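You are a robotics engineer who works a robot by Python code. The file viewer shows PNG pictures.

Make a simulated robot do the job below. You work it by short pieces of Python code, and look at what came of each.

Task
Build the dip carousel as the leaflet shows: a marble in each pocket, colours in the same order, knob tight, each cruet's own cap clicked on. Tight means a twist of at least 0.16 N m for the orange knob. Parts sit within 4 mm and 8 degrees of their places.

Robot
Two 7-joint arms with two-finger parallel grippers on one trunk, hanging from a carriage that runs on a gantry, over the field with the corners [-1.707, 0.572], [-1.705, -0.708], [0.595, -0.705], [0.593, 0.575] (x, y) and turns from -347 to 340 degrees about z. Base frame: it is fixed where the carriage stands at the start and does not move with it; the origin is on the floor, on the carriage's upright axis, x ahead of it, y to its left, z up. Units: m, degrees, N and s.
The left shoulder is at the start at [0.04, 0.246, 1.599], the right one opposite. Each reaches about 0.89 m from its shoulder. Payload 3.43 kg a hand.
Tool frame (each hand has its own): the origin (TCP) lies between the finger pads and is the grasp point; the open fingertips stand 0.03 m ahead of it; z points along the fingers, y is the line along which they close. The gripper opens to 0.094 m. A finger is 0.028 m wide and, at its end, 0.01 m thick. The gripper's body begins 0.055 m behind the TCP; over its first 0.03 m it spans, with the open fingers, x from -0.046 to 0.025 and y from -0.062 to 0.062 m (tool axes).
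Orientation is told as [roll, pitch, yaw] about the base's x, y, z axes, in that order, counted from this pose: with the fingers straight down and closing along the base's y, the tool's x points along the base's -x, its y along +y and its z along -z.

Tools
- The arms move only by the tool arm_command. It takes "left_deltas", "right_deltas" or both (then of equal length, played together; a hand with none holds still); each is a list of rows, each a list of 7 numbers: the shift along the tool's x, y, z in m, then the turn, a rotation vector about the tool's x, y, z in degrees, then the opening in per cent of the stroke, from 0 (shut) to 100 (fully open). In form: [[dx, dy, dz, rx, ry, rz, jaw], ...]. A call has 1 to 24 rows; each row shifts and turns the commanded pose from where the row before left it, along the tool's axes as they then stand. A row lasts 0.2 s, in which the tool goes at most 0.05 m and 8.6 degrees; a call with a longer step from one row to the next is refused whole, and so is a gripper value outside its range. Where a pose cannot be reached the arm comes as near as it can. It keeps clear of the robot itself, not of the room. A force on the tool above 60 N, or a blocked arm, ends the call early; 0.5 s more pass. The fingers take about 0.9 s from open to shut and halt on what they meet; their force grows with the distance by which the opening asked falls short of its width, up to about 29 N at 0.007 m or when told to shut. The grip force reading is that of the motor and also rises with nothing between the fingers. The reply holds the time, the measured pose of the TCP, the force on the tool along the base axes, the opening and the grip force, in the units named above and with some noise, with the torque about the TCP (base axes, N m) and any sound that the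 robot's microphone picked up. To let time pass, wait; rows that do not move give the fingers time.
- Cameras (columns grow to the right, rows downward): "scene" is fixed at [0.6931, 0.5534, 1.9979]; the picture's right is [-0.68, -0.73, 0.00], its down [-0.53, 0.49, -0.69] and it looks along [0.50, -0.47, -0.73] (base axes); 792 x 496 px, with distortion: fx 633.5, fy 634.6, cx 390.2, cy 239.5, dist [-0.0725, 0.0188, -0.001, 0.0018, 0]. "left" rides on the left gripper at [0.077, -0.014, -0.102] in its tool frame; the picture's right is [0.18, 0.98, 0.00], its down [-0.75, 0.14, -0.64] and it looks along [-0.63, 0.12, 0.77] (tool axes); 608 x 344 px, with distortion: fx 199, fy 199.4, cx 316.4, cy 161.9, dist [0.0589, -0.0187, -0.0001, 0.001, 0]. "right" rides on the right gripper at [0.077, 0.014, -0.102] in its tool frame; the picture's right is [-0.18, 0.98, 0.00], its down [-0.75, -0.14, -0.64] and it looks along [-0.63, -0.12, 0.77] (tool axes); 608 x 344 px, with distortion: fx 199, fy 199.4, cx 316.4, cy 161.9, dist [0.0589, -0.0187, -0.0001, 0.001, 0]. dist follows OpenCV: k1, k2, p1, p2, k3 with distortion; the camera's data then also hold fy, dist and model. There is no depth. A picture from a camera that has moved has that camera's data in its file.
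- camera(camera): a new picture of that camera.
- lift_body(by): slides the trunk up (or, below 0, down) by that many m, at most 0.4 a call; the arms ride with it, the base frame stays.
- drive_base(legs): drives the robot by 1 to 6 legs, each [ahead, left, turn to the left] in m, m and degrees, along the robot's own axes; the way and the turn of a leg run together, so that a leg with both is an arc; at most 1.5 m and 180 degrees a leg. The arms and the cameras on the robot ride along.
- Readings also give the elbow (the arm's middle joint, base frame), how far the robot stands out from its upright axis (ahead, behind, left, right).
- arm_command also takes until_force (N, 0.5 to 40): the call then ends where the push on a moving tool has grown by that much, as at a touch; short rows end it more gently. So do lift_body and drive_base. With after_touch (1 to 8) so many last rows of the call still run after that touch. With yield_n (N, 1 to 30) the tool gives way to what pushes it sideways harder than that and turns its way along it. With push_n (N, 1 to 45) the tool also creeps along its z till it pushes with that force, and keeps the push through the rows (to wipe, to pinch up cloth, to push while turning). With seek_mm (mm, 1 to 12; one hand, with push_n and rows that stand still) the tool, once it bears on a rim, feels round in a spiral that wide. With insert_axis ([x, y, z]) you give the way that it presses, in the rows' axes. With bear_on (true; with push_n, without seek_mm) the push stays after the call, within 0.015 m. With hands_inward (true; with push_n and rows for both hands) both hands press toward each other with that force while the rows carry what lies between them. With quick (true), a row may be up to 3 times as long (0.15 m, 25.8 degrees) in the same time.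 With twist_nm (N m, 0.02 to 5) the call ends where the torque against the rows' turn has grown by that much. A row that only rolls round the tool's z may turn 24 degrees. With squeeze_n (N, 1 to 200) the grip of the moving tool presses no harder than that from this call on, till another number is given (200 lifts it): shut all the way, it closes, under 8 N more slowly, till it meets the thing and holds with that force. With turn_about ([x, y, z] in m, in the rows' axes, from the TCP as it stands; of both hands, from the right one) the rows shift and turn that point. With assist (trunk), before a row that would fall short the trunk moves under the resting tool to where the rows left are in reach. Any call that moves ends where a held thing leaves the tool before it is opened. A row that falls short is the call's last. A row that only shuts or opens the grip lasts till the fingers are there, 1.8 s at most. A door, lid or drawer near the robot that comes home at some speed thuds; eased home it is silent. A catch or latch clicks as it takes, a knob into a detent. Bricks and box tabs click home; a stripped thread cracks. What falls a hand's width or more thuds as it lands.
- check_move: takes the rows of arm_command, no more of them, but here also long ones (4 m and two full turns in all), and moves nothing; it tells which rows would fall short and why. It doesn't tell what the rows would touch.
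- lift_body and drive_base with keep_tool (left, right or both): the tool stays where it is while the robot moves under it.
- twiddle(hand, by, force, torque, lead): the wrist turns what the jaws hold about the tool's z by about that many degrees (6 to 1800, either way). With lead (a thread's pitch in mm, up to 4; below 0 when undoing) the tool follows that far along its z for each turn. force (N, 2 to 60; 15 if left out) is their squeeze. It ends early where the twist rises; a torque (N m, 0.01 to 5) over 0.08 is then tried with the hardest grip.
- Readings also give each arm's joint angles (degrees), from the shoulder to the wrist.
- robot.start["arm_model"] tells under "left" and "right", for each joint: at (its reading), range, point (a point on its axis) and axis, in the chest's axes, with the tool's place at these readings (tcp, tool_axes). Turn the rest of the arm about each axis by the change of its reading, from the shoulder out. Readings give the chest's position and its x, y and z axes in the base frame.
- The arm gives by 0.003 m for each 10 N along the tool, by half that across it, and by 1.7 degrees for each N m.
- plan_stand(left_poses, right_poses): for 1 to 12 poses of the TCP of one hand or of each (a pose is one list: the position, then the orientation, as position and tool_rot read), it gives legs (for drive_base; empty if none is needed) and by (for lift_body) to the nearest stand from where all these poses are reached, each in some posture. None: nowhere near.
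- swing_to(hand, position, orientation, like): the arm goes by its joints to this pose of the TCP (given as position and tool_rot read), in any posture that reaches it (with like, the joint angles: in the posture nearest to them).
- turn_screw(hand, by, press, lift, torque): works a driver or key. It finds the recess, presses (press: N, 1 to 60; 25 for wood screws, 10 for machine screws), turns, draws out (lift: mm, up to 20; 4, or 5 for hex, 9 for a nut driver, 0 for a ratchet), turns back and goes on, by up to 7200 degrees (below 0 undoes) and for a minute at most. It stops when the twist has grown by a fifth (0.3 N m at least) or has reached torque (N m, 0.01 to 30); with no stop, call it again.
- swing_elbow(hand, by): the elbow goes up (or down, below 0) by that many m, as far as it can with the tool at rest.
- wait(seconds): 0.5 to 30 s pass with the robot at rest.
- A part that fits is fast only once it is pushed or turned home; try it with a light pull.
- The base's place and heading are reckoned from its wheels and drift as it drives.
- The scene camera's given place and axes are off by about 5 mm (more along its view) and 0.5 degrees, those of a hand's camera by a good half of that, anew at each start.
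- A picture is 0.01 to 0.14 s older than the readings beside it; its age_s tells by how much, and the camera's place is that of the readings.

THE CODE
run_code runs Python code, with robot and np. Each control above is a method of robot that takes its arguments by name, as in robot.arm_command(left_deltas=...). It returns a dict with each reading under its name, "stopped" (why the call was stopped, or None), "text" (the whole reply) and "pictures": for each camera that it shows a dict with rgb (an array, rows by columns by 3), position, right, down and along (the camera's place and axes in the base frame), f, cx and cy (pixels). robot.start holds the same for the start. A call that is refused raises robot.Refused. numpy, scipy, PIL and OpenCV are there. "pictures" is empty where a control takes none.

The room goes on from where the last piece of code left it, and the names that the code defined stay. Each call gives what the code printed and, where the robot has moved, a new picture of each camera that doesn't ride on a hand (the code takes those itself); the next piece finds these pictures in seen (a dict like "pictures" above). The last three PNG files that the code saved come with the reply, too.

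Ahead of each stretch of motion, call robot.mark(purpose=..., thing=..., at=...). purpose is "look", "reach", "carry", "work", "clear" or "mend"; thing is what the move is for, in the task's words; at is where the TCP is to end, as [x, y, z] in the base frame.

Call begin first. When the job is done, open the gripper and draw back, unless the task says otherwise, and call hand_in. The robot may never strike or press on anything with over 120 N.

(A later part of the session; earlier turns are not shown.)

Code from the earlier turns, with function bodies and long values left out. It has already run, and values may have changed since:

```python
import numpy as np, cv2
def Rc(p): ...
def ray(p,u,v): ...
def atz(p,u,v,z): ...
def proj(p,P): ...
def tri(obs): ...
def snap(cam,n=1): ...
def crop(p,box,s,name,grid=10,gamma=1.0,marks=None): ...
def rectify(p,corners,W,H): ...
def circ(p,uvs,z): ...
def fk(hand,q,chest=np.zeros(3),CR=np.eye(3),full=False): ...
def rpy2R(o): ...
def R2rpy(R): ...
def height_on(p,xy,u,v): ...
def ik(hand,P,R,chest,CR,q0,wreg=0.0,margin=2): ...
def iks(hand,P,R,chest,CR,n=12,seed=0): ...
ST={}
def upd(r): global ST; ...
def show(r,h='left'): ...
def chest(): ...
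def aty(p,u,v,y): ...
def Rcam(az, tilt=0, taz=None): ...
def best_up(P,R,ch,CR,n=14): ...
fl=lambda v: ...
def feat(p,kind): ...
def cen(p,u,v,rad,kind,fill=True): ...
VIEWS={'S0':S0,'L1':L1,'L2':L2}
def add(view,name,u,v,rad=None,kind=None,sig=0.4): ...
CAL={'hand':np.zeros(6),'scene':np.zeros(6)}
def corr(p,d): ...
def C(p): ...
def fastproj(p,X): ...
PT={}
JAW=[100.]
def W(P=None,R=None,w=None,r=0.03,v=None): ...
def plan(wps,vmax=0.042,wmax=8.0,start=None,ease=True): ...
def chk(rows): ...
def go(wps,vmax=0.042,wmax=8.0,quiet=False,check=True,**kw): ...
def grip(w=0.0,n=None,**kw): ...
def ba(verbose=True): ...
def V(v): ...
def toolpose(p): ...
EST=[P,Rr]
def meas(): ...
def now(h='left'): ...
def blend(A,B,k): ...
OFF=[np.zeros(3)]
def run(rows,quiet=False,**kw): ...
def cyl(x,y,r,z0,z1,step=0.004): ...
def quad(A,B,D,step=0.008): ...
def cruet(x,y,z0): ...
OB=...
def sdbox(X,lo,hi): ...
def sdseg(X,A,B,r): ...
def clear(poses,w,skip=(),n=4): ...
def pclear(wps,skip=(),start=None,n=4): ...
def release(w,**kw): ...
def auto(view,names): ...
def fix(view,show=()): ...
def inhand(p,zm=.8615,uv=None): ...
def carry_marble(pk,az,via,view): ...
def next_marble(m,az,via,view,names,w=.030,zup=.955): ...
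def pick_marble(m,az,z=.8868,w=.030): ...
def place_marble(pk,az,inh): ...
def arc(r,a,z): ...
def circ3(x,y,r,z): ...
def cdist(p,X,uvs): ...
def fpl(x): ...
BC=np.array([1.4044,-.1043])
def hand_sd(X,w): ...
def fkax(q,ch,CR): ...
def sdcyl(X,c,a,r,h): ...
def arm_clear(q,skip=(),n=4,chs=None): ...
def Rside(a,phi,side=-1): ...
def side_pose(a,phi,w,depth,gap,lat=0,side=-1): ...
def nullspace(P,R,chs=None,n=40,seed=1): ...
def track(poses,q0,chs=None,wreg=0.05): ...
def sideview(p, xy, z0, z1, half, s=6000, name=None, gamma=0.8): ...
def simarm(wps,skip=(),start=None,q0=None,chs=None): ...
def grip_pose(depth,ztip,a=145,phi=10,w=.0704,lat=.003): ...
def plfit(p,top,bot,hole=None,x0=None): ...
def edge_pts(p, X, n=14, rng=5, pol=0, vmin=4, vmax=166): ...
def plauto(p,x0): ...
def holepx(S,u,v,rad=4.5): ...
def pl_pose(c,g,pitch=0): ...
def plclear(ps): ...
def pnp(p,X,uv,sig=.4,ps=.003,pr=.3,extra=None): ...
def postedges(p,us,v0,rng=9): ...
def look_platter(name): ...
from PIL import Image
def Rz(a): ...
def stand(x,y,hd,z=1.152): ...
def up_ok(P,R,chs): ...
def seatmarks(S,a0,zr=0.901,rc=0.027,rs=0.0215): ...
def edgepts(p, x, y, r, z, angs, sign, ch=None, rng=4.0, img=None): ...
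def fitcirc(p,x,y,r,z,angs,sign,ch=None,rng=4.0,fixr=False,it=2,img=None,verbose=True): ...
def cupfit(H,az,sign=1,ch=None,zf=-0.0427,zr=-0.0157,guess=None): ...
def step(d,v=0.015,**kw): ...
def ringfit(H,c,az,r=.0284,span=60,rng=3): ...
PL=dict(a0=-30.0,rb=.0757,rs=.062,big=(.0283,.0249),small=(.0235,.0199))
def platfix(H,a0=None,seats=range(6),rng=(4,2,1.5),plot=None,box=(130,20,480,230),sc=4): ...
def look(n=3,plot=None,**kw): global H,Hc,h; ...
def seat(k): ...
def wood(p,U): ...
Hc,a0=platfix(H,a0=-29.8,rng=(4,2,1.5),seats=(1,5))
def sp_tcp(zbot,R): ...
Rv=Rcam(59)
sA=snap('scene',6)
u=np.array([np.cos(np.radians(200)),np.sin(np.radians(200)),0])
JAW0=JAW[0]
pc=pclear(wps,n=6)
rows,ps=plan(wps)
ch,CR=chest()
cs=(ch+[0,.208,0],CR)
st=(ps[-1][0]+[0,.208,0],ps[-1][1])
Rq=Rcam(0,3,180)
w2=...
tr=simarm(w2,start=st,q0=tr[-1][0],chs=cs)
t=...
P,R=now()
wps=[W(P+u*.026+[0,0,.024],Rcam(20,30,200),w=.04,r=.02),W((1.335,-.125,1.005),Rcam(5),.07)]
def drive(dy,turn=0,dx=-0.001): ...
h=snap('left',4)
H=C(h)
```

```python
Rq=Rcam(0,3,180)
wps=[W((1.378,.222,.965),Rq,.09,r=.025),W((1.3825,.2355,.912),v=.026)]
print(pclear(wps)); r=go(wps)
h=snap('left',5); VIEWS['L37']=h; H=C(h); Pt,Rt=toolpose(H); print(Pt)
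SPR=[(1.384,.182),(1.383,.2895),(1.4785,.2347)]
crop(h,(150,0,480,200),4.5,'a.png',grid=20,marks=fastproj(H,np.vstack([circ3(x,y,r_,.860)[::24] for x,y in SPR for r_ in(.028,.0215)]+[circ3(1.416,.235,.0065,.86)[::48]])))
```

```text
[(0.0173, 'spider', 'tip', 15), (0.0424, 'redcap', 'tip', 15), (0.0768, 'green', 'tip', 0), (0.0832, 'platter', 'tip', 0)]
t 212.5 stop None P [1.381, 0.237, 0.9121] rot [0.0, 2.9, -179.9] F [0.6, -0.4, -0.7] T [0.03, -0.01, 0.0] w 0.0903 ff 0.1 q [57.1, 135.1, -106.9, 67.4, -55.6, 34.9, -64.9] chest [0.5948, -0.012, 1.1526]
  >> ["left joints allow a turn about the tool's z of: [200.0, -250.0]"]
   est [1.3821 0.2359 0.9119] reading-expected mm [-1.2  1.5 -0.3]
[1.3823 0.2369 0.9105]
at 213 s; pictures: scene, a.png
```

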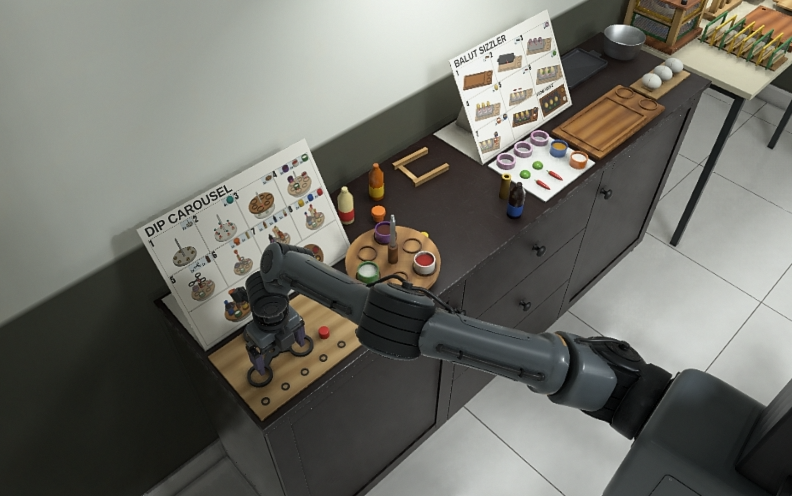

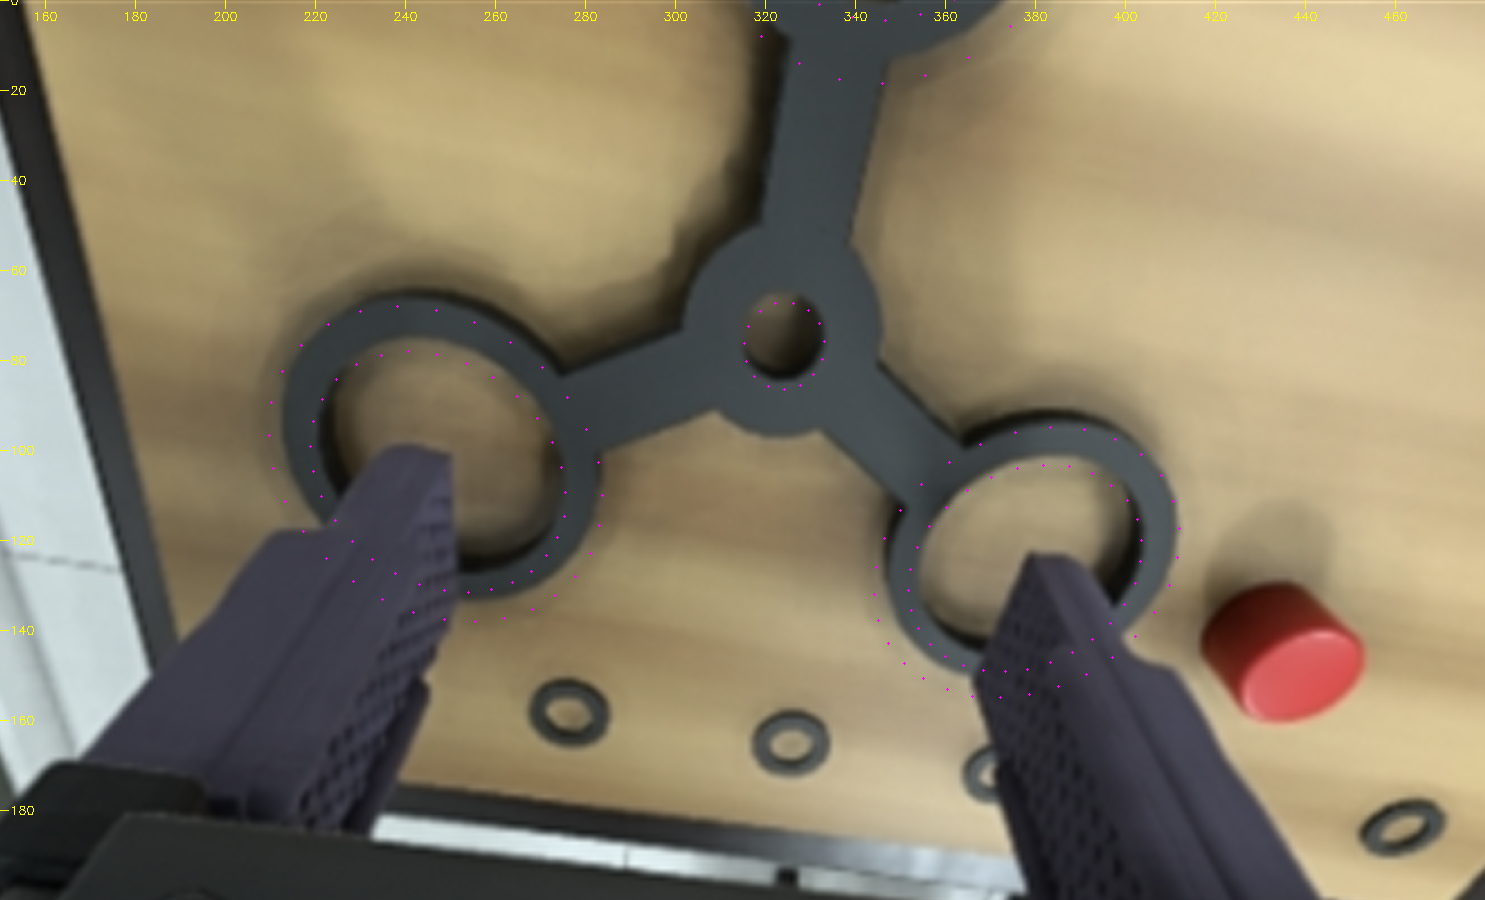

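```python
img=h['rgb'][...,0].astype(float)-h['rgb'][...,2]; img=np.clip(img,-5,35)
lum=h['rgb'].astype(float).mean(2)
zt=.859
A=fitcirc(H,1.3868,.2893,.0205,zt,np.arange(-110,30,6),1,rng=4,img=lum)
A2=fitcirc(H,1.3868,.2893,.0265,zt,np.r_[np.arange(60,115,6),np.arange(190,250,6)],-1,rng=4,img=lum)
B=fitcirc(H,1.3868,.182,.0205,zt,np.arange(-30,125,6),1,rng=4,img=lum)
B2=fitcirc(H,1.3868,.182,.0265,zt,np.r_[np.arange(-110,-40,6),np.arange(120,170,6)],-1,rng=4,img=lum)
Hb=fitcirc(H,1.4175,.2352,.015,zt,np.r_[np.arange(-100,-30,6),np.arange(155,205,6)],-1,rng=4,img=lum)
Hh=fitcirc(H,1.4175,.2352,.0064,zt,np.arange(110,270,10),-1,rng=3,img=lum)
Hh2=fitcirc(H,1.4175,.2352,.0064,zt,np.arange(0,360,10),1,rng=3,img=img)
for n in('o3','o5'): print(n,PT[n],atz(H,*cen(h,*{'o3':(325.5,165),'o5':(450,183.5)}[n],13,'dark')[:2],.853))
crop(h,(200,40,420,170),7,'a.png',grid=20,marks=np.vstack([x[3] for x in(A,A2,B,B2,Hb,Hh,Hh2)]))
```

```text
circle 1.3875 0.2889 r 0.019 n 18 rms mm 0.2
circle 1.3856 0.2892 r 0.0265 n 20 rms mm 0.08
circle 1.3865 0.1817 r 0.0202 n 24 rms mm 0.12
circle 1.3862 0.1812 r 0.0265 n 21 rms mm 0.09
circle 1.4171 0.2354 r 0.016 n 20 rms mm 0.16
circle 1.4173 0.2355 r 0.0067 n 16 rms mm 0.06
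circle 1.4174 0.2355 r 0.0062 n 36 rms mm 0.18
o3 [1.3317 0.2147 0.853 ] [1.3321 0.2153 0.853 ]
o5 [1.3319 0.1146 0.853 ] [1.3326 0.0654 0.853 ]
at 213 s; pictures: a.png
```

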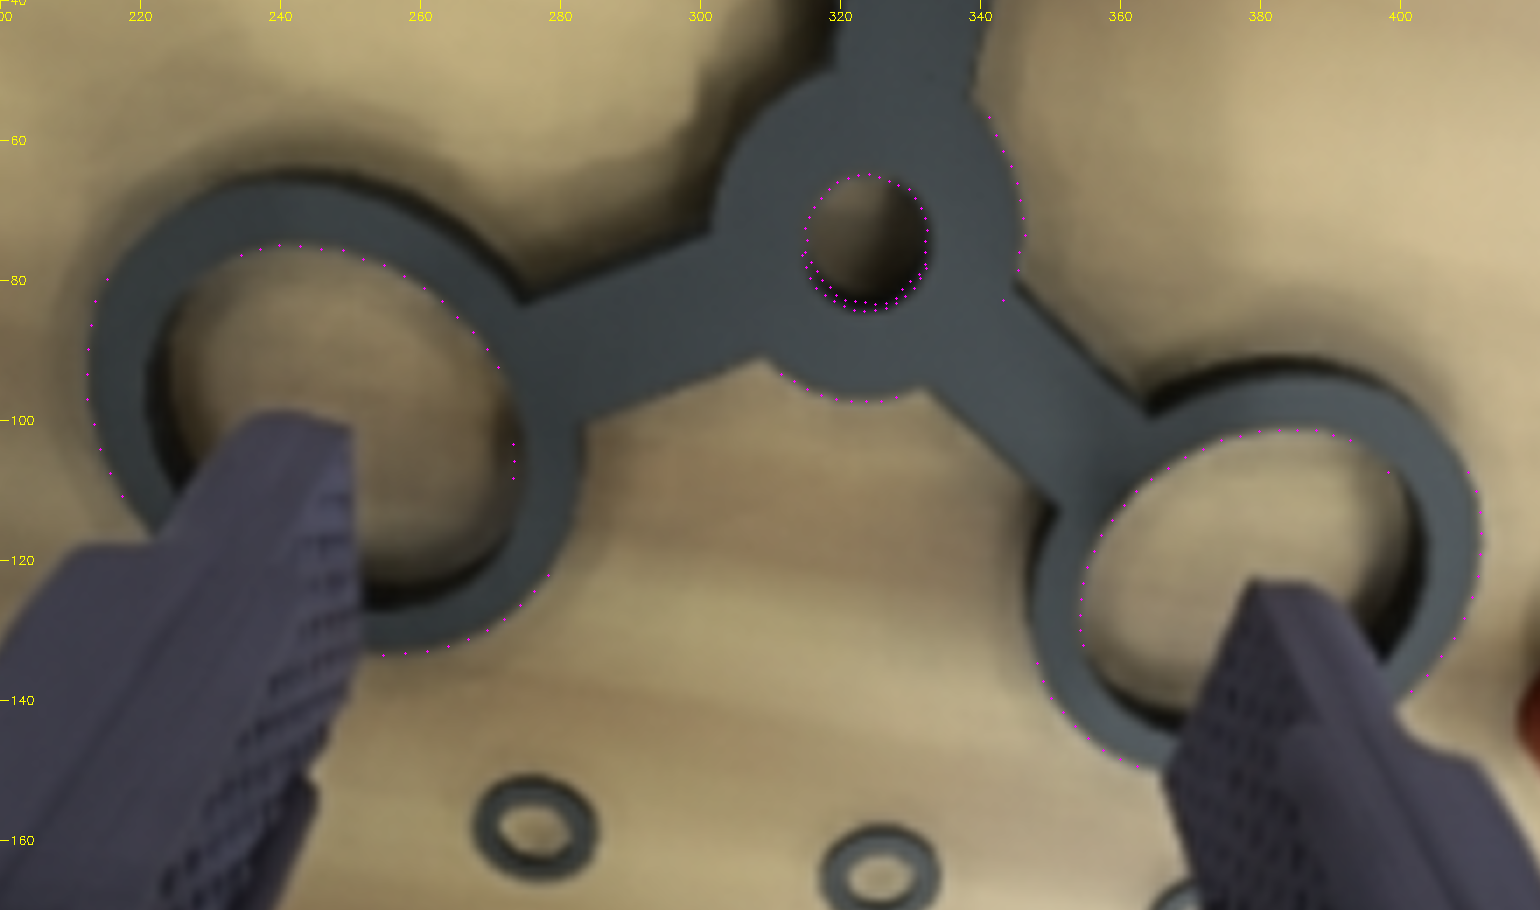

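```python
Rq=Rcam(0.3,2,180)
tip=np.array([1.386,.2353,.8535]); Pg=tip-.032*Rq[:,2]; tg=Pg+0.7*(now()[0]-Pt); tg[2]=now()[0][2]+(0.8858-meas()[0][2]); print(Pg,tg)
r=go([W(tg+[0,0,.010],Rq,v=.006,r=.002),W(tg,v=.004)],check=False,until_force=5)
h=snap('left',3); H=C(h); Pt,Rt=toolpose(H); print(Pt)
lum=h['rgb'].astype(float).mean(2)
Hh=fitcirc(H,1.4173,.2355,.0066,zt,np.arange(110,270,10),-1,rng=3,img=lum,fixr=True)
print('hub in tool',(Rt.T@(np.r_[Hh[:2],zt]-Pt)*1000).round(1))
crop(h,(180,20,450,190),5.5,'a.png',grid=20,marks=Hh[3],gamma=.8)
```

```text
[1.3849 0.2353 0.8855] [1.3848 0.2346 0.8856]
t 214.2 stop None P [1.3839, 0.2337, 0.888] rot [-0.1, 2.2, -179.8] F [-0.9, 0.3, 1.8] T [0.0, 0.07, 0.02] w 0.0902 ff 0.0 q [59.5, 132.5, -110.1, 65.6, -54.3, 34.5, -64.3] chest [0.5948, -0.012, 1.1527]
  >> ["left joints allow a turn about the tool's z of: [190.0, -250.0]"]
   est [1.3846 0.2343 0.8862] reading-expected mm [-0.6 -0.9  2. ]
[1.3844 0.235  0.8849]
circle 1.4166 0.2356 r 0.0066 n 16 rms mm 0.04
hub in tool [31.2 -0.4 27.2]
at 214 s; pictures: scene, a.png
```

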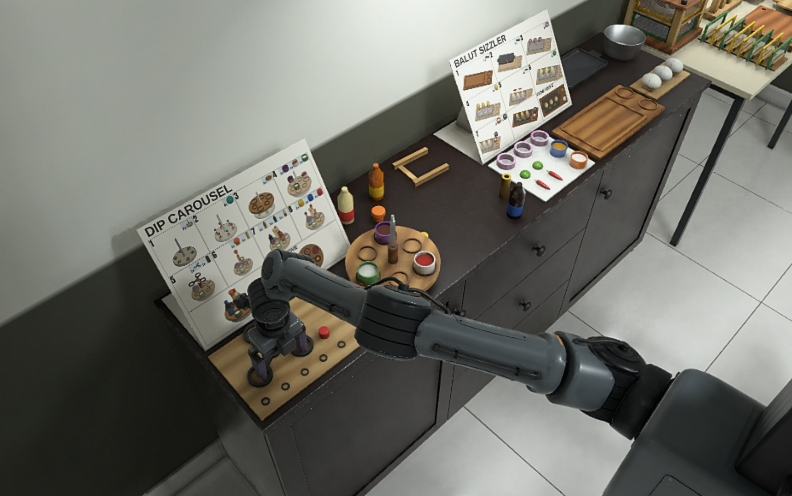

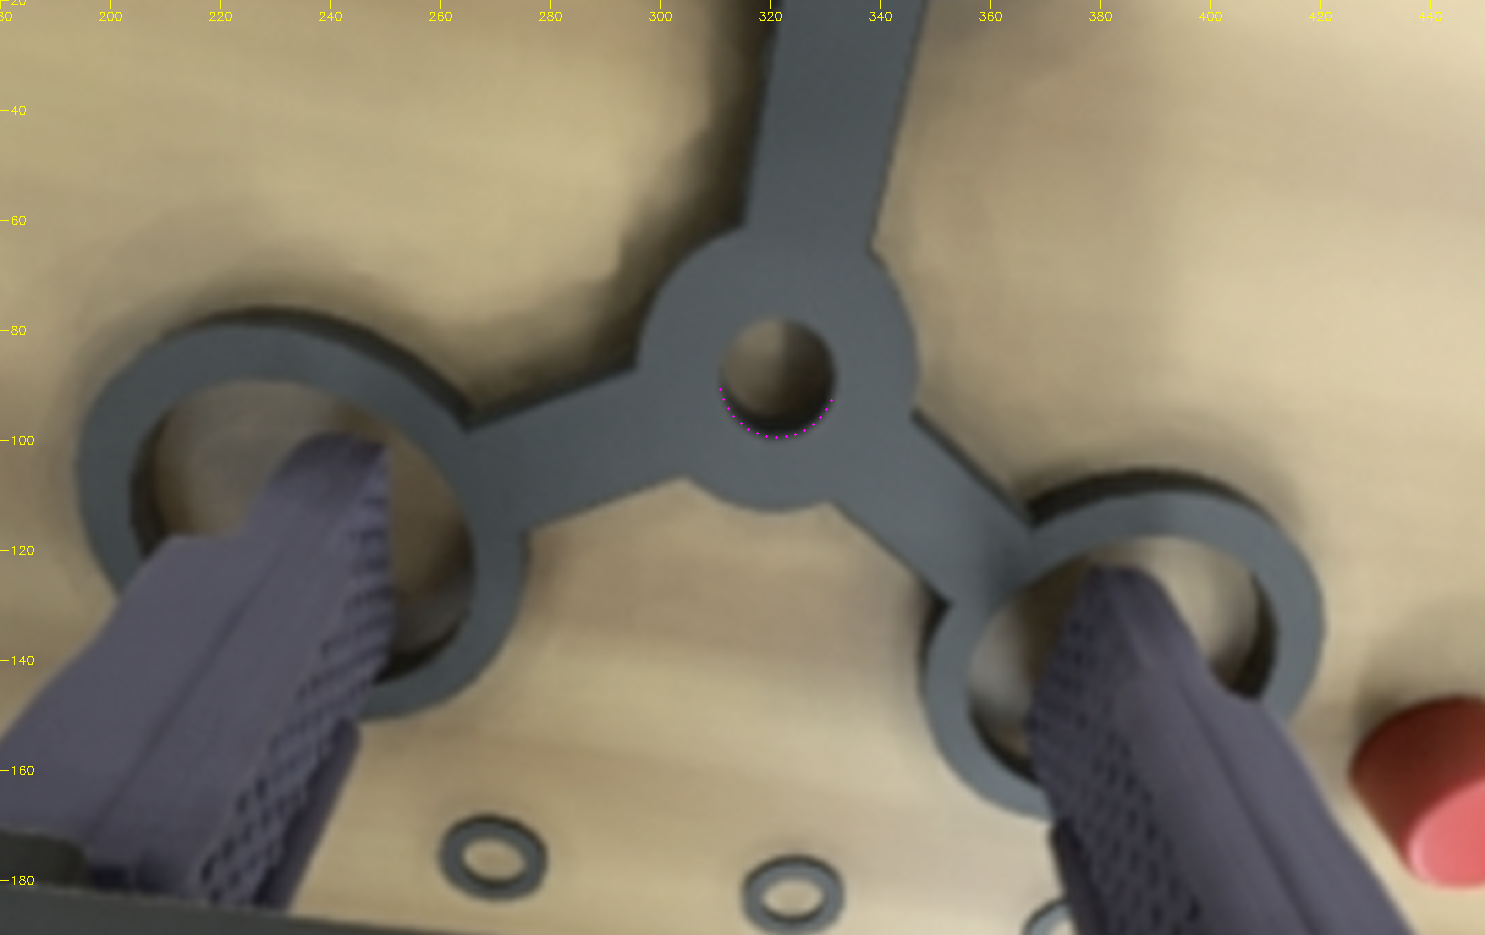

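```python
r=grip(0,20); print(ST.get('left_mean force'))
h=snap('left',3); H=C(h); Pt,Rt=toolpose(H); print(Pt)
lum=h['rgb'].astype(float).mean(2)
Hh=fitcirc(H,1.4170,.2355,.0066,zt,np.arange(110,270,10),-1,rng=3,img=lum,fixr=True)
print('hub in tool',(Rt.T@(np.r_[Hh[:2],zt]-Pt)*1000).round(1))
hsp=h
crop(h,(180,20,450,190),5,'a.png',grid=20,marks=Hh[3],gamma=.8)
```

```text
t 219.4 stop None P [1.3841, 0.2338, 0.888] rot [0.0, 2.1, -179.8] F [0.6, 0.5, 0.5] T [0.02, -0.01, -0.01] w 0.0741 ff 16.1 q [59.5, 132.4, -110.2, 65.4, -54.3, 34.7, -64.4] chest [0.5948, -0.012, 1.1526]
  >> ["left joints allow a turn about the tool's z of: [190.0, -250.0]"]
   est [1.3845 0.2342 0.8866] reading-expected mm [-0.2 -0.5  1.4]
[-0.09, 0.06, 0.13]
[1.3845 0.235  0.8849]
circle 1.4156 0.2352 r 0.0066 n 16 rms mm 0.04
hub in tool [30.2  0.1 27.1]
at 221 s; pictures: scene, a.png
```

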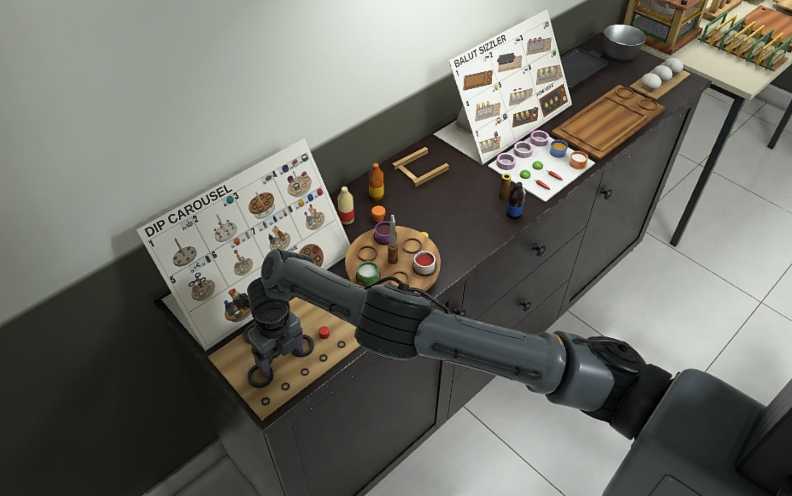

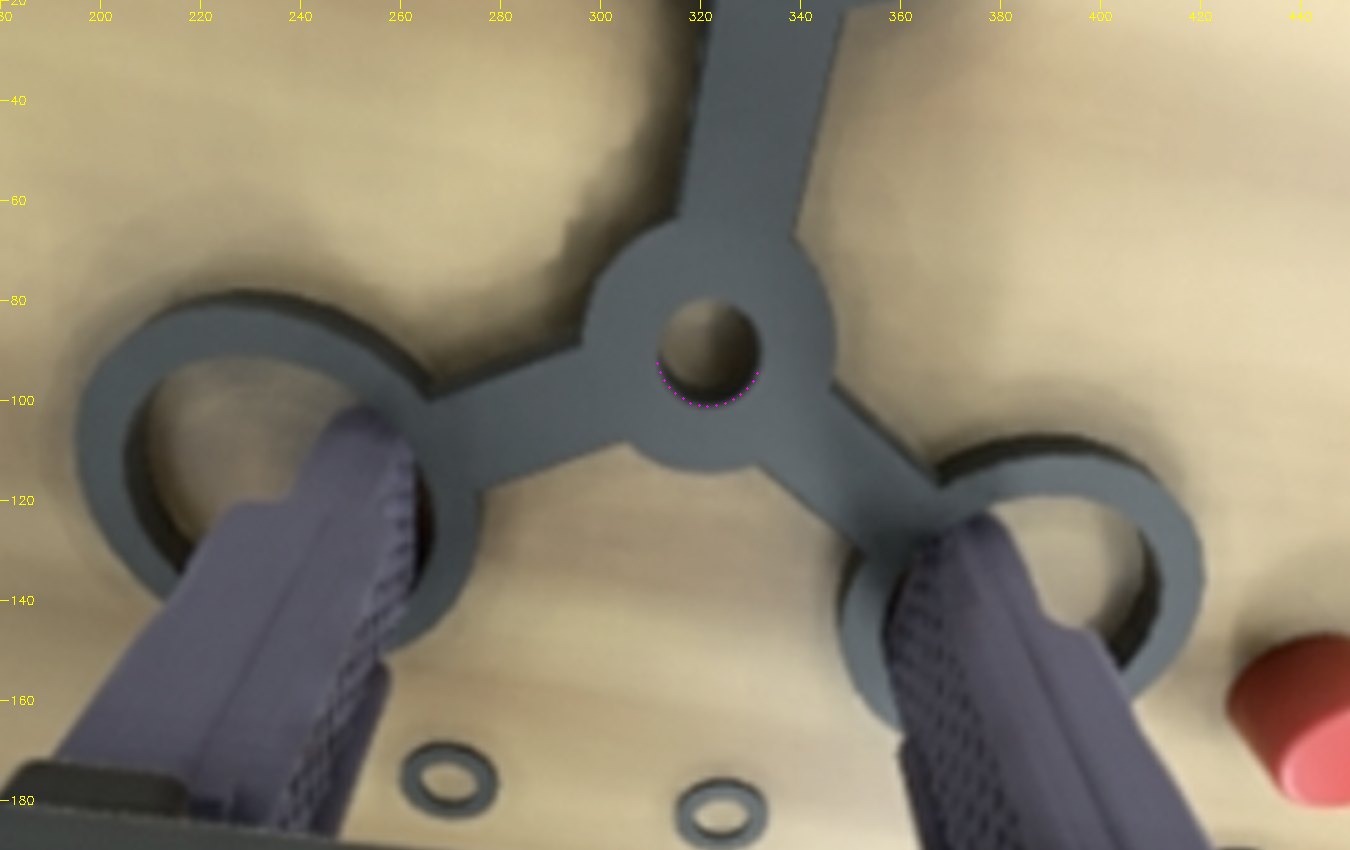

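```python
spHub=Rt.T@(np.r_[Hh[:2],zt]-Pt); spUp=Rt.T@np.array([0,0,1.])
Rp=Rcam(PL['a0']+60,2,PL['a0']+240)
def hub_tcp(zbot,R=None): R=Rp if R is None else R; return np.array([BC[0],BC[1],zbot+.006])-R@spHub
robot.mark(purpose='carry',thing='black spider',at=fl(hub_tcp(.947)))
P,R=now(); r=go([W(P+[0,-.001,.025],v=.012)])
h=snap('left',3)
a=crop(hsp,(180,0,450,190),3,None,grid=20); b=crop(h,(180,0,450,190),3,None,grid=20)
Image.fromarray(np.hstack([a,b])).save('a.png')
H=C(h); Pt,Rt=toolpose(H); c=Pt+Rt@spHub
Hh2=fitcirc(H,c[0],c[1],.016,c[2],np.r_[np.arange(-100,-30,6),np.arange(30,100,6),np.arange(155,205,6)],-1,rng=3,img=h['rgb'].astype(float).mean(2))
print(c)
```

```text
t 222.6 stop None P [1.3833, 0.2339, 0.9115] rot [0.0, 2.1, -179.8] F [0.5, 0.5, -0.7] T [0.0, 0.01, 0.02] w 0.0741 ff 16.3 q [57.5, 133.5, -106.6, 65.2, -57.6, 35.6, -66.1] chest [0.5939, -0.012, 1.1526]
  >> ["left joints allow a turn about the tool's z of: [190.0, -250.0]"]
   est [1.3843 0.2334 0.9115] reading-expected mm [-0.9  0.7 -0.5]
circle 1.4169 0.2369 r 0.0163 n 31 rms mm 0.35
[1.4166 0.2365 0.8831]
at 224 s; pictures: scene, a.png
```

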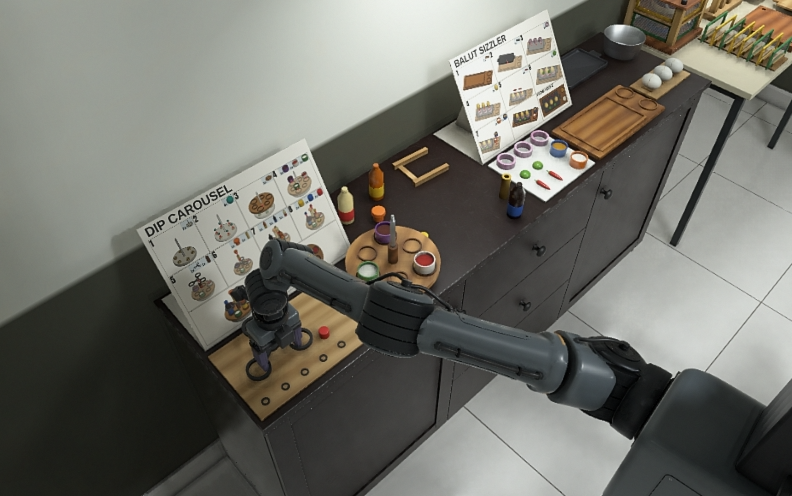

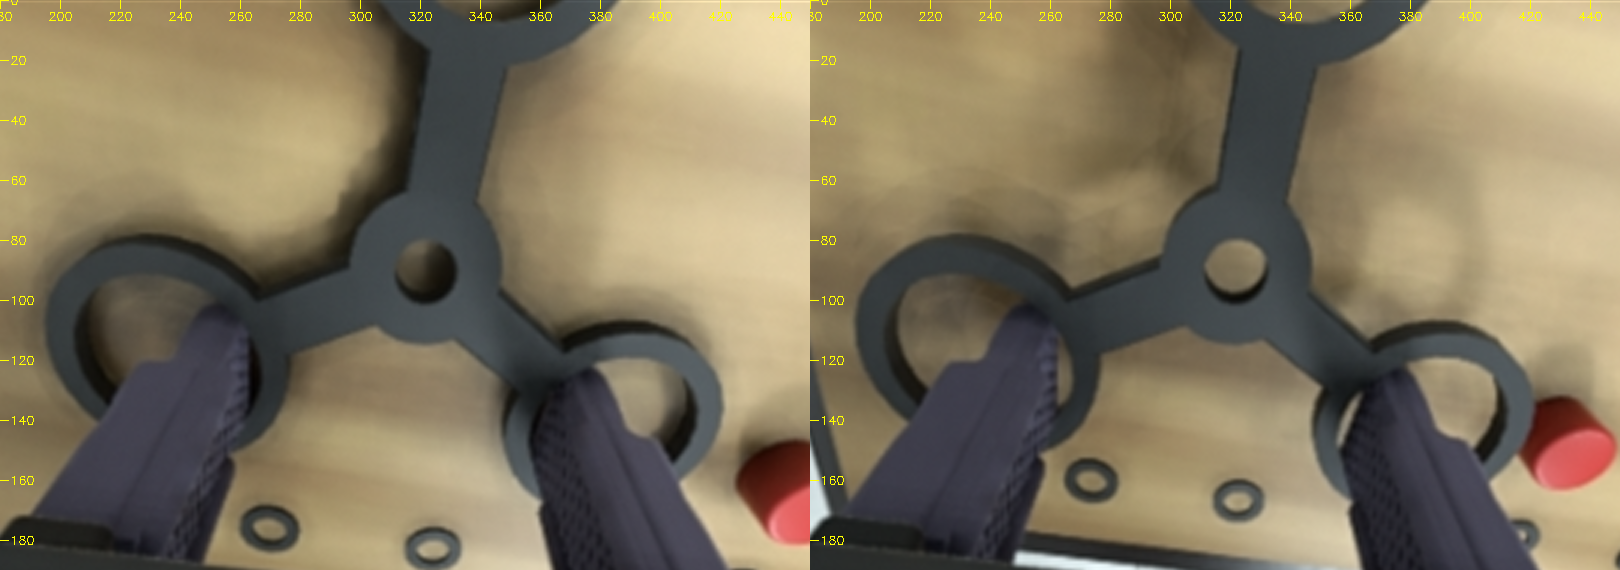

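```python
wps=[W((1.378,.13,1.04),Rcam(10,2,190),r=.08),W((1.377,0.0,1.10),Rcam(22,2,202),r=.05),W(hub_tcp(1.065),Rp,r=.012),W(hub_tcp(1.045),v=.013)]
pc=pclear(wps,skip=('spider',)); print(pc); tr=simarm(wps+[W(hub_tcp(.947))],skip=('spider',))
rows,ps=plan(wps+[W(hub_tcp(.947))],vmax=.034); t=chk(rows); print(len(rows),t)
_,ps=plan(wps,.008); B=np.array([p+R_@spHub for p,R_ in ps]); d=np.hypot(B[:,0]-BC[0],B[:,1]-BC[1]); print('bottom z vs dist',[(round(a,3),round(b-.006,3)) for a,b in zip(d[::5],B[::5,2])])
assert 'every row' in t
r=go(wps,vmax=.034)
Pt,Rt=look(n=5,plot='a.png',box=(160,0,470,200)); print('hub',Pt+Rt@spHub)
crop(h,(295,60,350,115),14,'b.png',grid=10,gamma=.7,marks=fastproj(Hc,np.vstack([circ3(*BC[:2],.0035,1.039)[::40],circ3(*BC[:2],.006,1.024)[::40]])))
```

```text
[(0.0122, 'post', 'tip', 37), (0.0705, 'redcap', 'tip', 3), (0.0986, 'brown', 'tip', 37), (0.1198, 'white', 'tip', 37)]
arm (0.0978, 'post', 'j6', 23) max err 0.0 end q [ 27. 120. -52.  81. -73.  28.  -0.]
18 every row is in reach
bottom z vs dist [(np.float64(0.335), np.float64(0.883)), (np.float64(0.312), np.float64(0.914)), (np.float64(0.288), np.float64(0.944)), (np.float64(0.264), np.float64(0.974)), (np.float64(0.236), np.float64(1.0)), (np.float64(0.205), np.float64(1.023)), (np.float64(0.172), np.float64(1.041)), (np.float64(0.137), np.float64(1.056)), (np.float64(0.101), np.float64(1.065)), (np.float64(0.063), np.float64(1.067)), (np.float64(0.025), np.float64(1.066)), (np.float64(0.0), np.float64(1.045))]
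t 229.8 stop None P [1.3795, -0.1198, 1.0758] rot [-0.1, 2.0, -149.7] F [0.7, 0.2, -1.1] T [0.03, 0.02, 0.0] w 0.0741 ff 16.4 q [12.1, 131.7, -46.2, 77.1, -70.8, 44.0, -2.2] chest [0.5945, -0.0128, 1.1539]
  >> ["left joints allow a turn about the tool's z of: [200.0, -180.0]"]
   est [ 1.3782 -0.1199  1.0765] reading-expected mm [ 2.3  0.2 -1.6]
platfix d [0.2 5.1 0.8] [-0.85 -0.09 -0.06] a0 -29.94 n 83 med mm 0.16
tool [ 1.3777 -0.1204  1.0757] [  -0.1    2.8 -149.4] minus reading [-1.8 -0.6 -0.1]
hub [ 1.4048 -0.1044  1.0501]
at 232 s; pictures: scene, a.png, b.png
```

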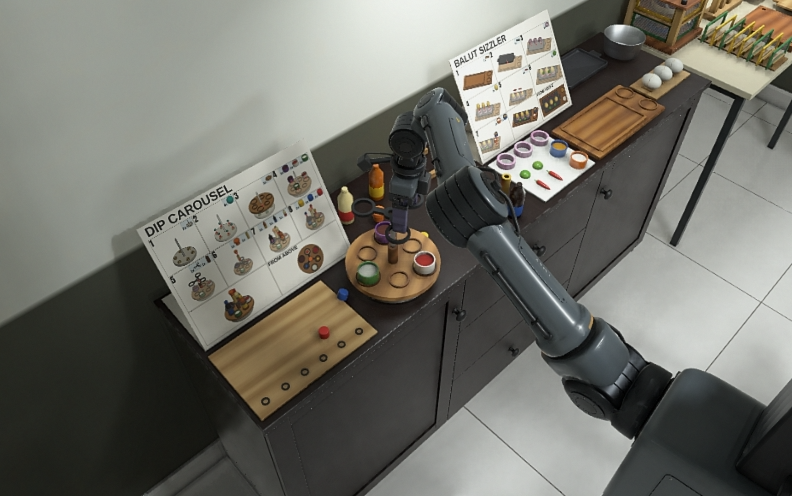

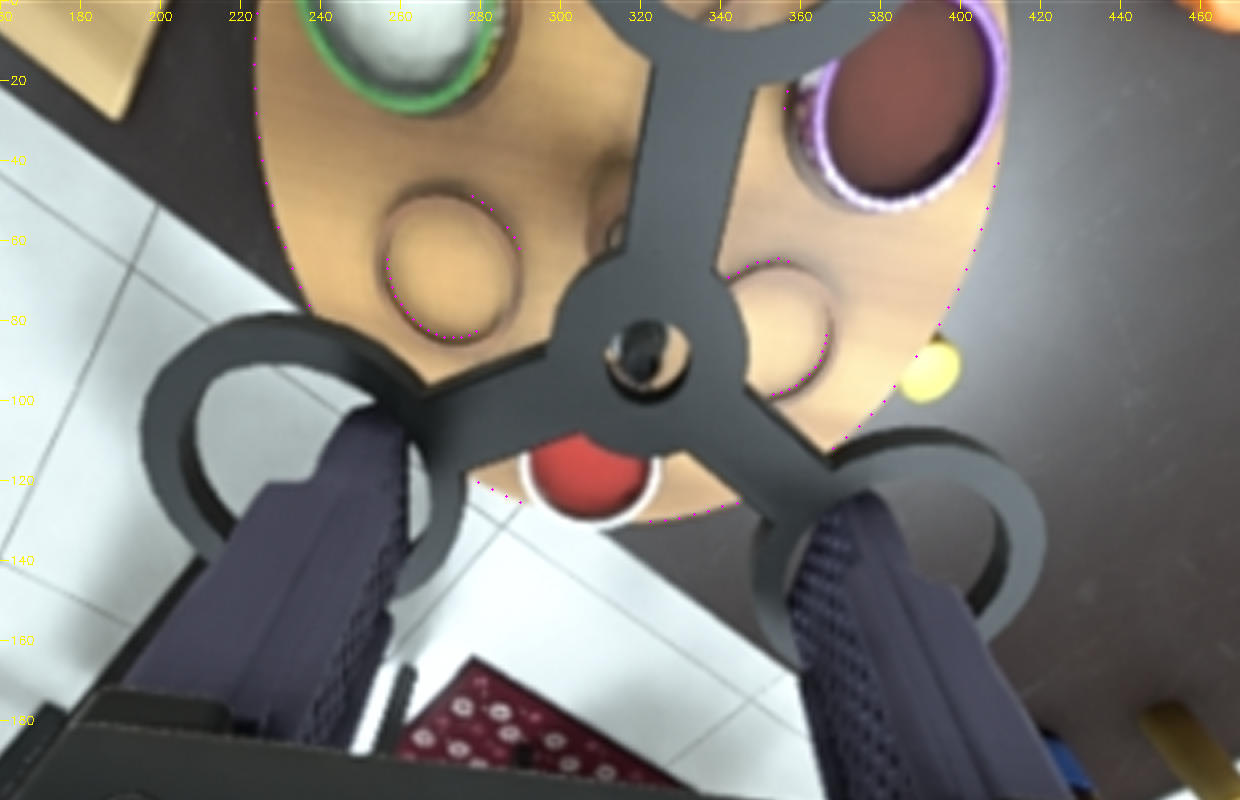

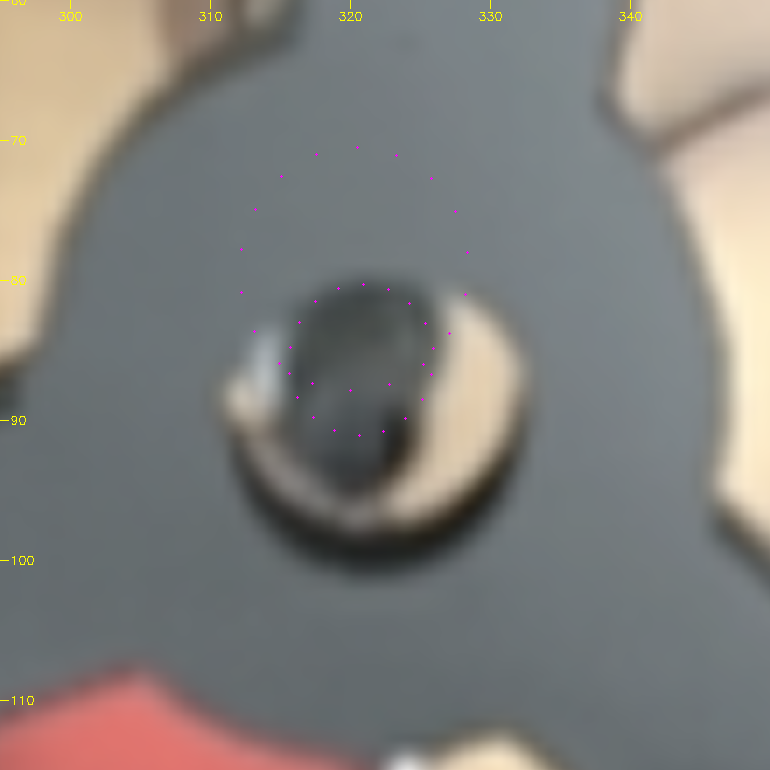

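```python
lum=h['rgb'].astype(float).mean(2)
for nm,Hx in(('raw',H),('plat',Hc)):
    Pt,Rt=toolpose(Hx); c=Pt+Rt@spHub; print(nm,Pt,c)
    ho=fitcirc(Hx,c[0],c[1],.0066,c[2],np.arange(140,290,10),-1,rng=2,img=lum,fixr=True)
    c0=atz(Hx,319.8,89.7,1.039)
    st=fitcirc(Hx,c0[0],c0[1],.0035,1.039,np.arange(125,300,10),-1,rng=2,img=lum,fixr=True)
    print('stud - hole mm',(np.array(st[:2])-ho[:2])*1000)
crop(h,(305,72,340,107),22,'b.png',grid=10,gamma=.8,marks=np.vstack([ho[3],st[3]]))
print(meas()[0],now()[0])
```

```text
raw [ 1.3797 -0.1182  1.0743] [ 1.4065 -0.1024  1.0482]
circle 1.4065 -0.1024 r 0.0066 n 15 rms mm 0.06
circle 1.4039 -0.1036 r 0.0035 n 18 rms mm 0.2
stud - hole mm [-2.5413 -1.1886]
plat [ 1.3777 -0.1204  1.0757] [ 1.4048 -0.1044  1.0501]
circle 1.4048 -0.1044 r 0.0066 n 15 rms mm 0.05
circle 1.4019 -0.106 r 0.0035 n 18 rms mm 0.21
stud - hole mm [-2.8958 -1.5802]
[ 1.3795 -0.1198  1.0758] [ 1.3782 -0.1199  1.0765]
at 232 s; pictures: b.png
```

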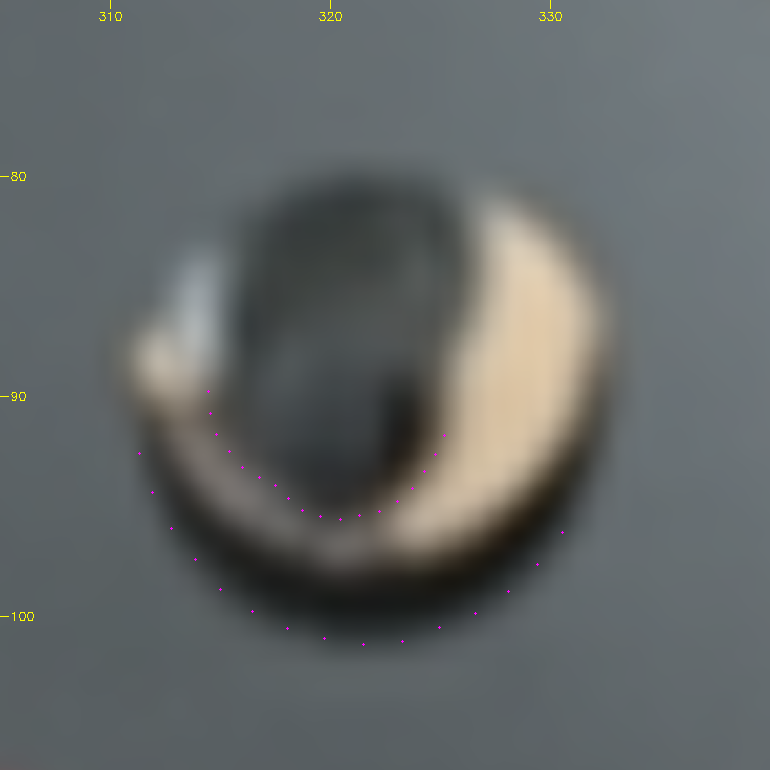

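```python
P,R=now()
r=go([W(P+[-.0017,-.0013,-.004],v=.004,r=0.001),W(P+[-.0017,-.0013,-.014],v=.004)],check=False,until_force=4.5)
h=snap('left',5); H=C(h); Pt,Rt=toolpose(H); c=Pt+Rt@spHub; print(Pt,c)
crop(h,(300,70,345,115),16,'b.png',grid=10,gamma=.6,marks=fastproj(H,np.vstack([circ3(c[0],c[1],.0035,1.039)[::40],circ3(c[0],c[1],.006,1.024)[::40]])))
```

```text
t 235.2 stop None P [1.376, -0.1206, 1.0632] rot [-0.1, 2.0, -149.7] F [-0.4, 0.4, -0.7] T [0.0, 0.0, 0.01] w 0.074 ff 15.6 q [13.8, 130.6, -46.8, 78.7, -70.2, 41.9, -0.8] chest [0.5945, -0.0126, 1.1538]
  >> ["left joints allow a turn about the tool's z of: [200.0, -180.0]"]
   est [ 1.3765 -0.121   1.0626] reading-expected mm [-0.2  0.6  0.3]
[ 1.3767 -0.1199  1.0603] [ 1.4034 -0.1041  1.0342]
at 237 s; pictures: scene, b.png
```

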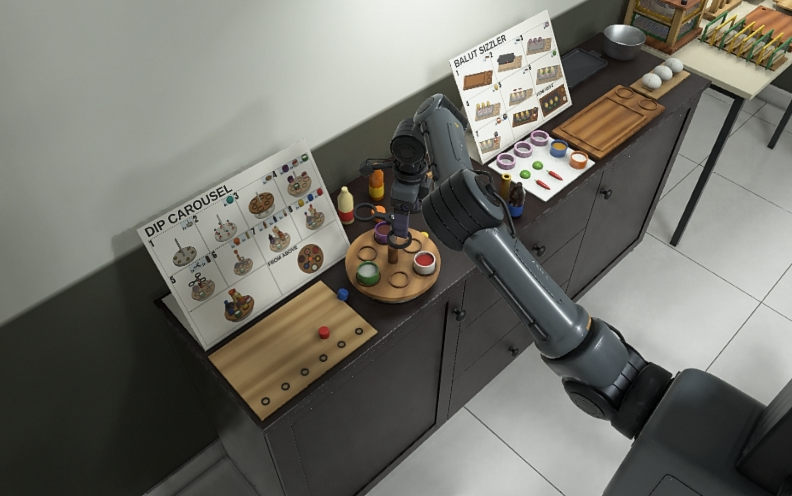

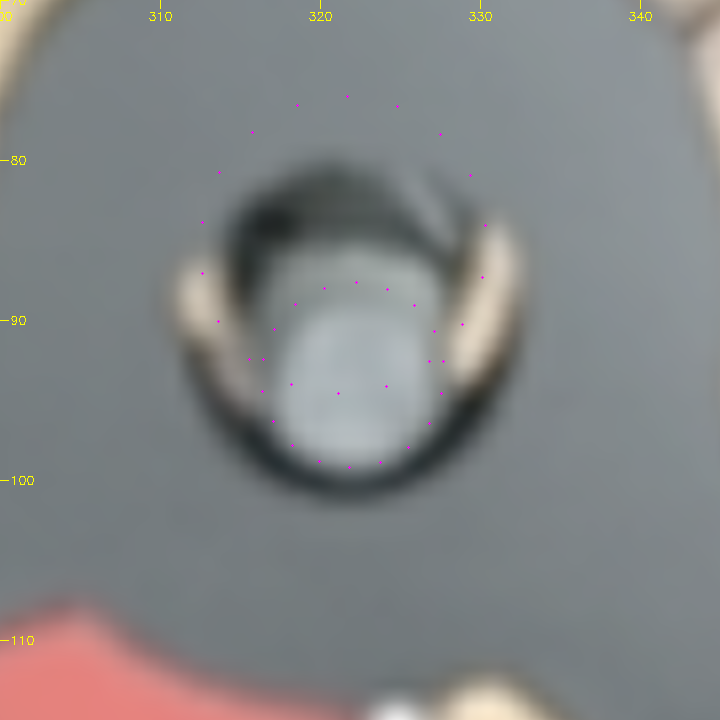

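```python
P,R=now(); z0=meas()[0][2]
r=go([W(P+[.0002,0,-.017],v=.003)],check=False,until_force=3.5)
print('dropped',z0-meas()[0][2])
h=snap('left',3); H=C(h); Pt,Rt=toolpose(H); c=Pt+Rt@spHub; print(Pt,c)
a=crop(hsp,(180,0,450,190),3,None,grid=20); b=crop(h,(180,0,450,190),3,None,grid=20)
Image.fromarray(np.hstack([a,b])).save('a.png')
```

```text
t 240.9 stop None P [1.3763, -0.1214, 1.0468] rot [-0.1, 2.0, -149.7] F [-0.3, 0.5, -0.6] T [-0.02, 0.06, 0.01] w 0.074 ff 15.5 q [15.1, 129.2, -47.7, 79.9, -69.2, 39.9, 0.5] chest [0.5944, -0.0126, 1.1538]
  >> ["left joints allow a turn about the tool's z of: [210.0, -170.0]"]
   est [ 1.3766 -0.1211  1.0458] reading-expected mm [-0.1 -0.4  0.8]
dropped 0.01639999999999997
[ 1.3775 -0.1206  1.0449] [ 1.4042 -0.1048  1.0188]
at 242 s; pictures: scene, a.png
```

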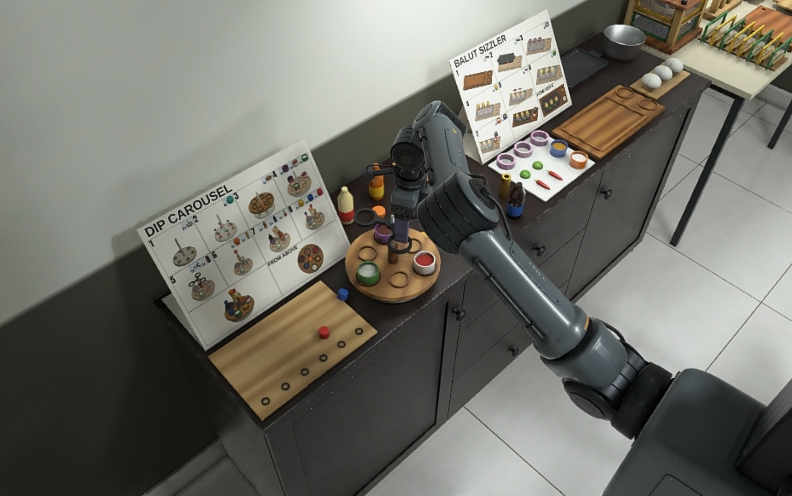

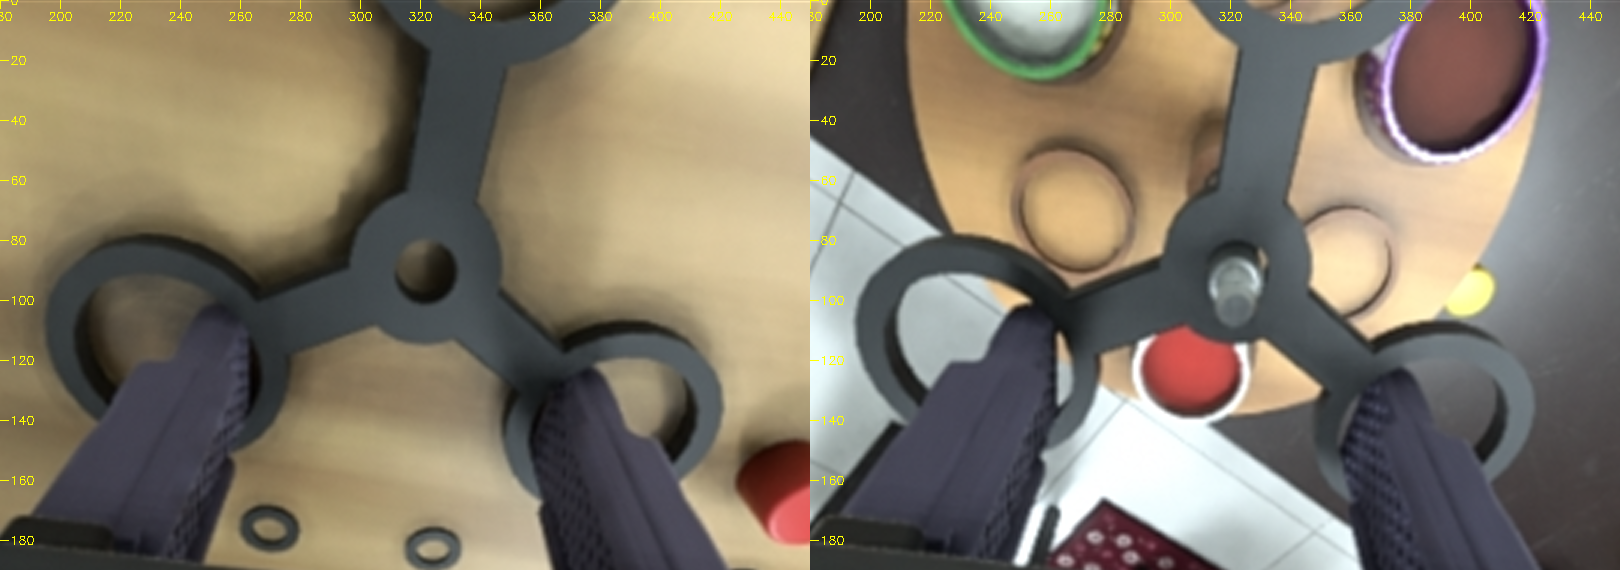

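```python
P,R=now()
r=go([W(P+[0,0,-.056],v=.012)],yield_n=2)
Pt,Rt=look(n=5,plot='a.png',box=(160,0,470,200)); c=Pt+Rt@spHub; print('hub',c)
lum=h['rgb'].astype(float).mean(2)
def spring(Hx,a,z,angs):
    q=arc(.0623,a,0); f=fitcirc(Hx,q[0],q[1],.0265,z,angs,-1,rng=3,img=lum,fixr=True); return f,np.degrees(np.arctan2(f[1]-c[1],f[0]-c[0]))
f1,a1=spring(Hc,150,c[2],np.r_[np.arange(90,145,6),np.arange(225,275,6)])
f2,a2=spring(Hc,-90,c[2],np.r_[np.arange(-80,-10,6),np.arange(150,195,6)])
print(a1,a2,'seats',PL['a0']+180,PL['a0']-60)
crop(h,(180,0,450,190),5,'b.png',grid=20,marks=np.vstack([f1[3],f2[3]]))
```

```text
t 246.1 stop None P [1.3761, -0.1218, 0.9897] rot [-0.1, 2.0, -149.6] F [0.7, 0.4, 0.1] T [0.02, 0.04, 0.02] w 0.074 ff 16.8 q [19.3, 124.6, -52.2, 82.9, -65.2, 33.6, 3.9] chest [0.5945, -0.0126, 1.1538]
  >> ["left joints allow a turn about the tool's z of: [250.0, -170.0]"]
   est [ 1.3764 -0.1218  0.9893] reading-expected mm [-0.2 -0.7 -0.5]
platfix d [-1.   0.9 -1.1] [-0.04  0.07  0.04] a0 -29.92 n 59 med mm 0.11
tool [ 1.3765 -0.12    0.9904] [   0.1    2.  -149.3] minus reading [0.4 1.8 0.7]
hub [ 1.4032 -0.1042  0.9644]
circle 1.3493 -0.0737 r 0.0265 n 19 rms mm 0.29
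circle 1.4054 -0.164 r 0.0265 n 10 rms mm 0.92
150.45558677766365 -87.92033290120425 seats 150.081967269064 -89.918032730936
at 248 s; pictures: scene, a.png, b.png
```

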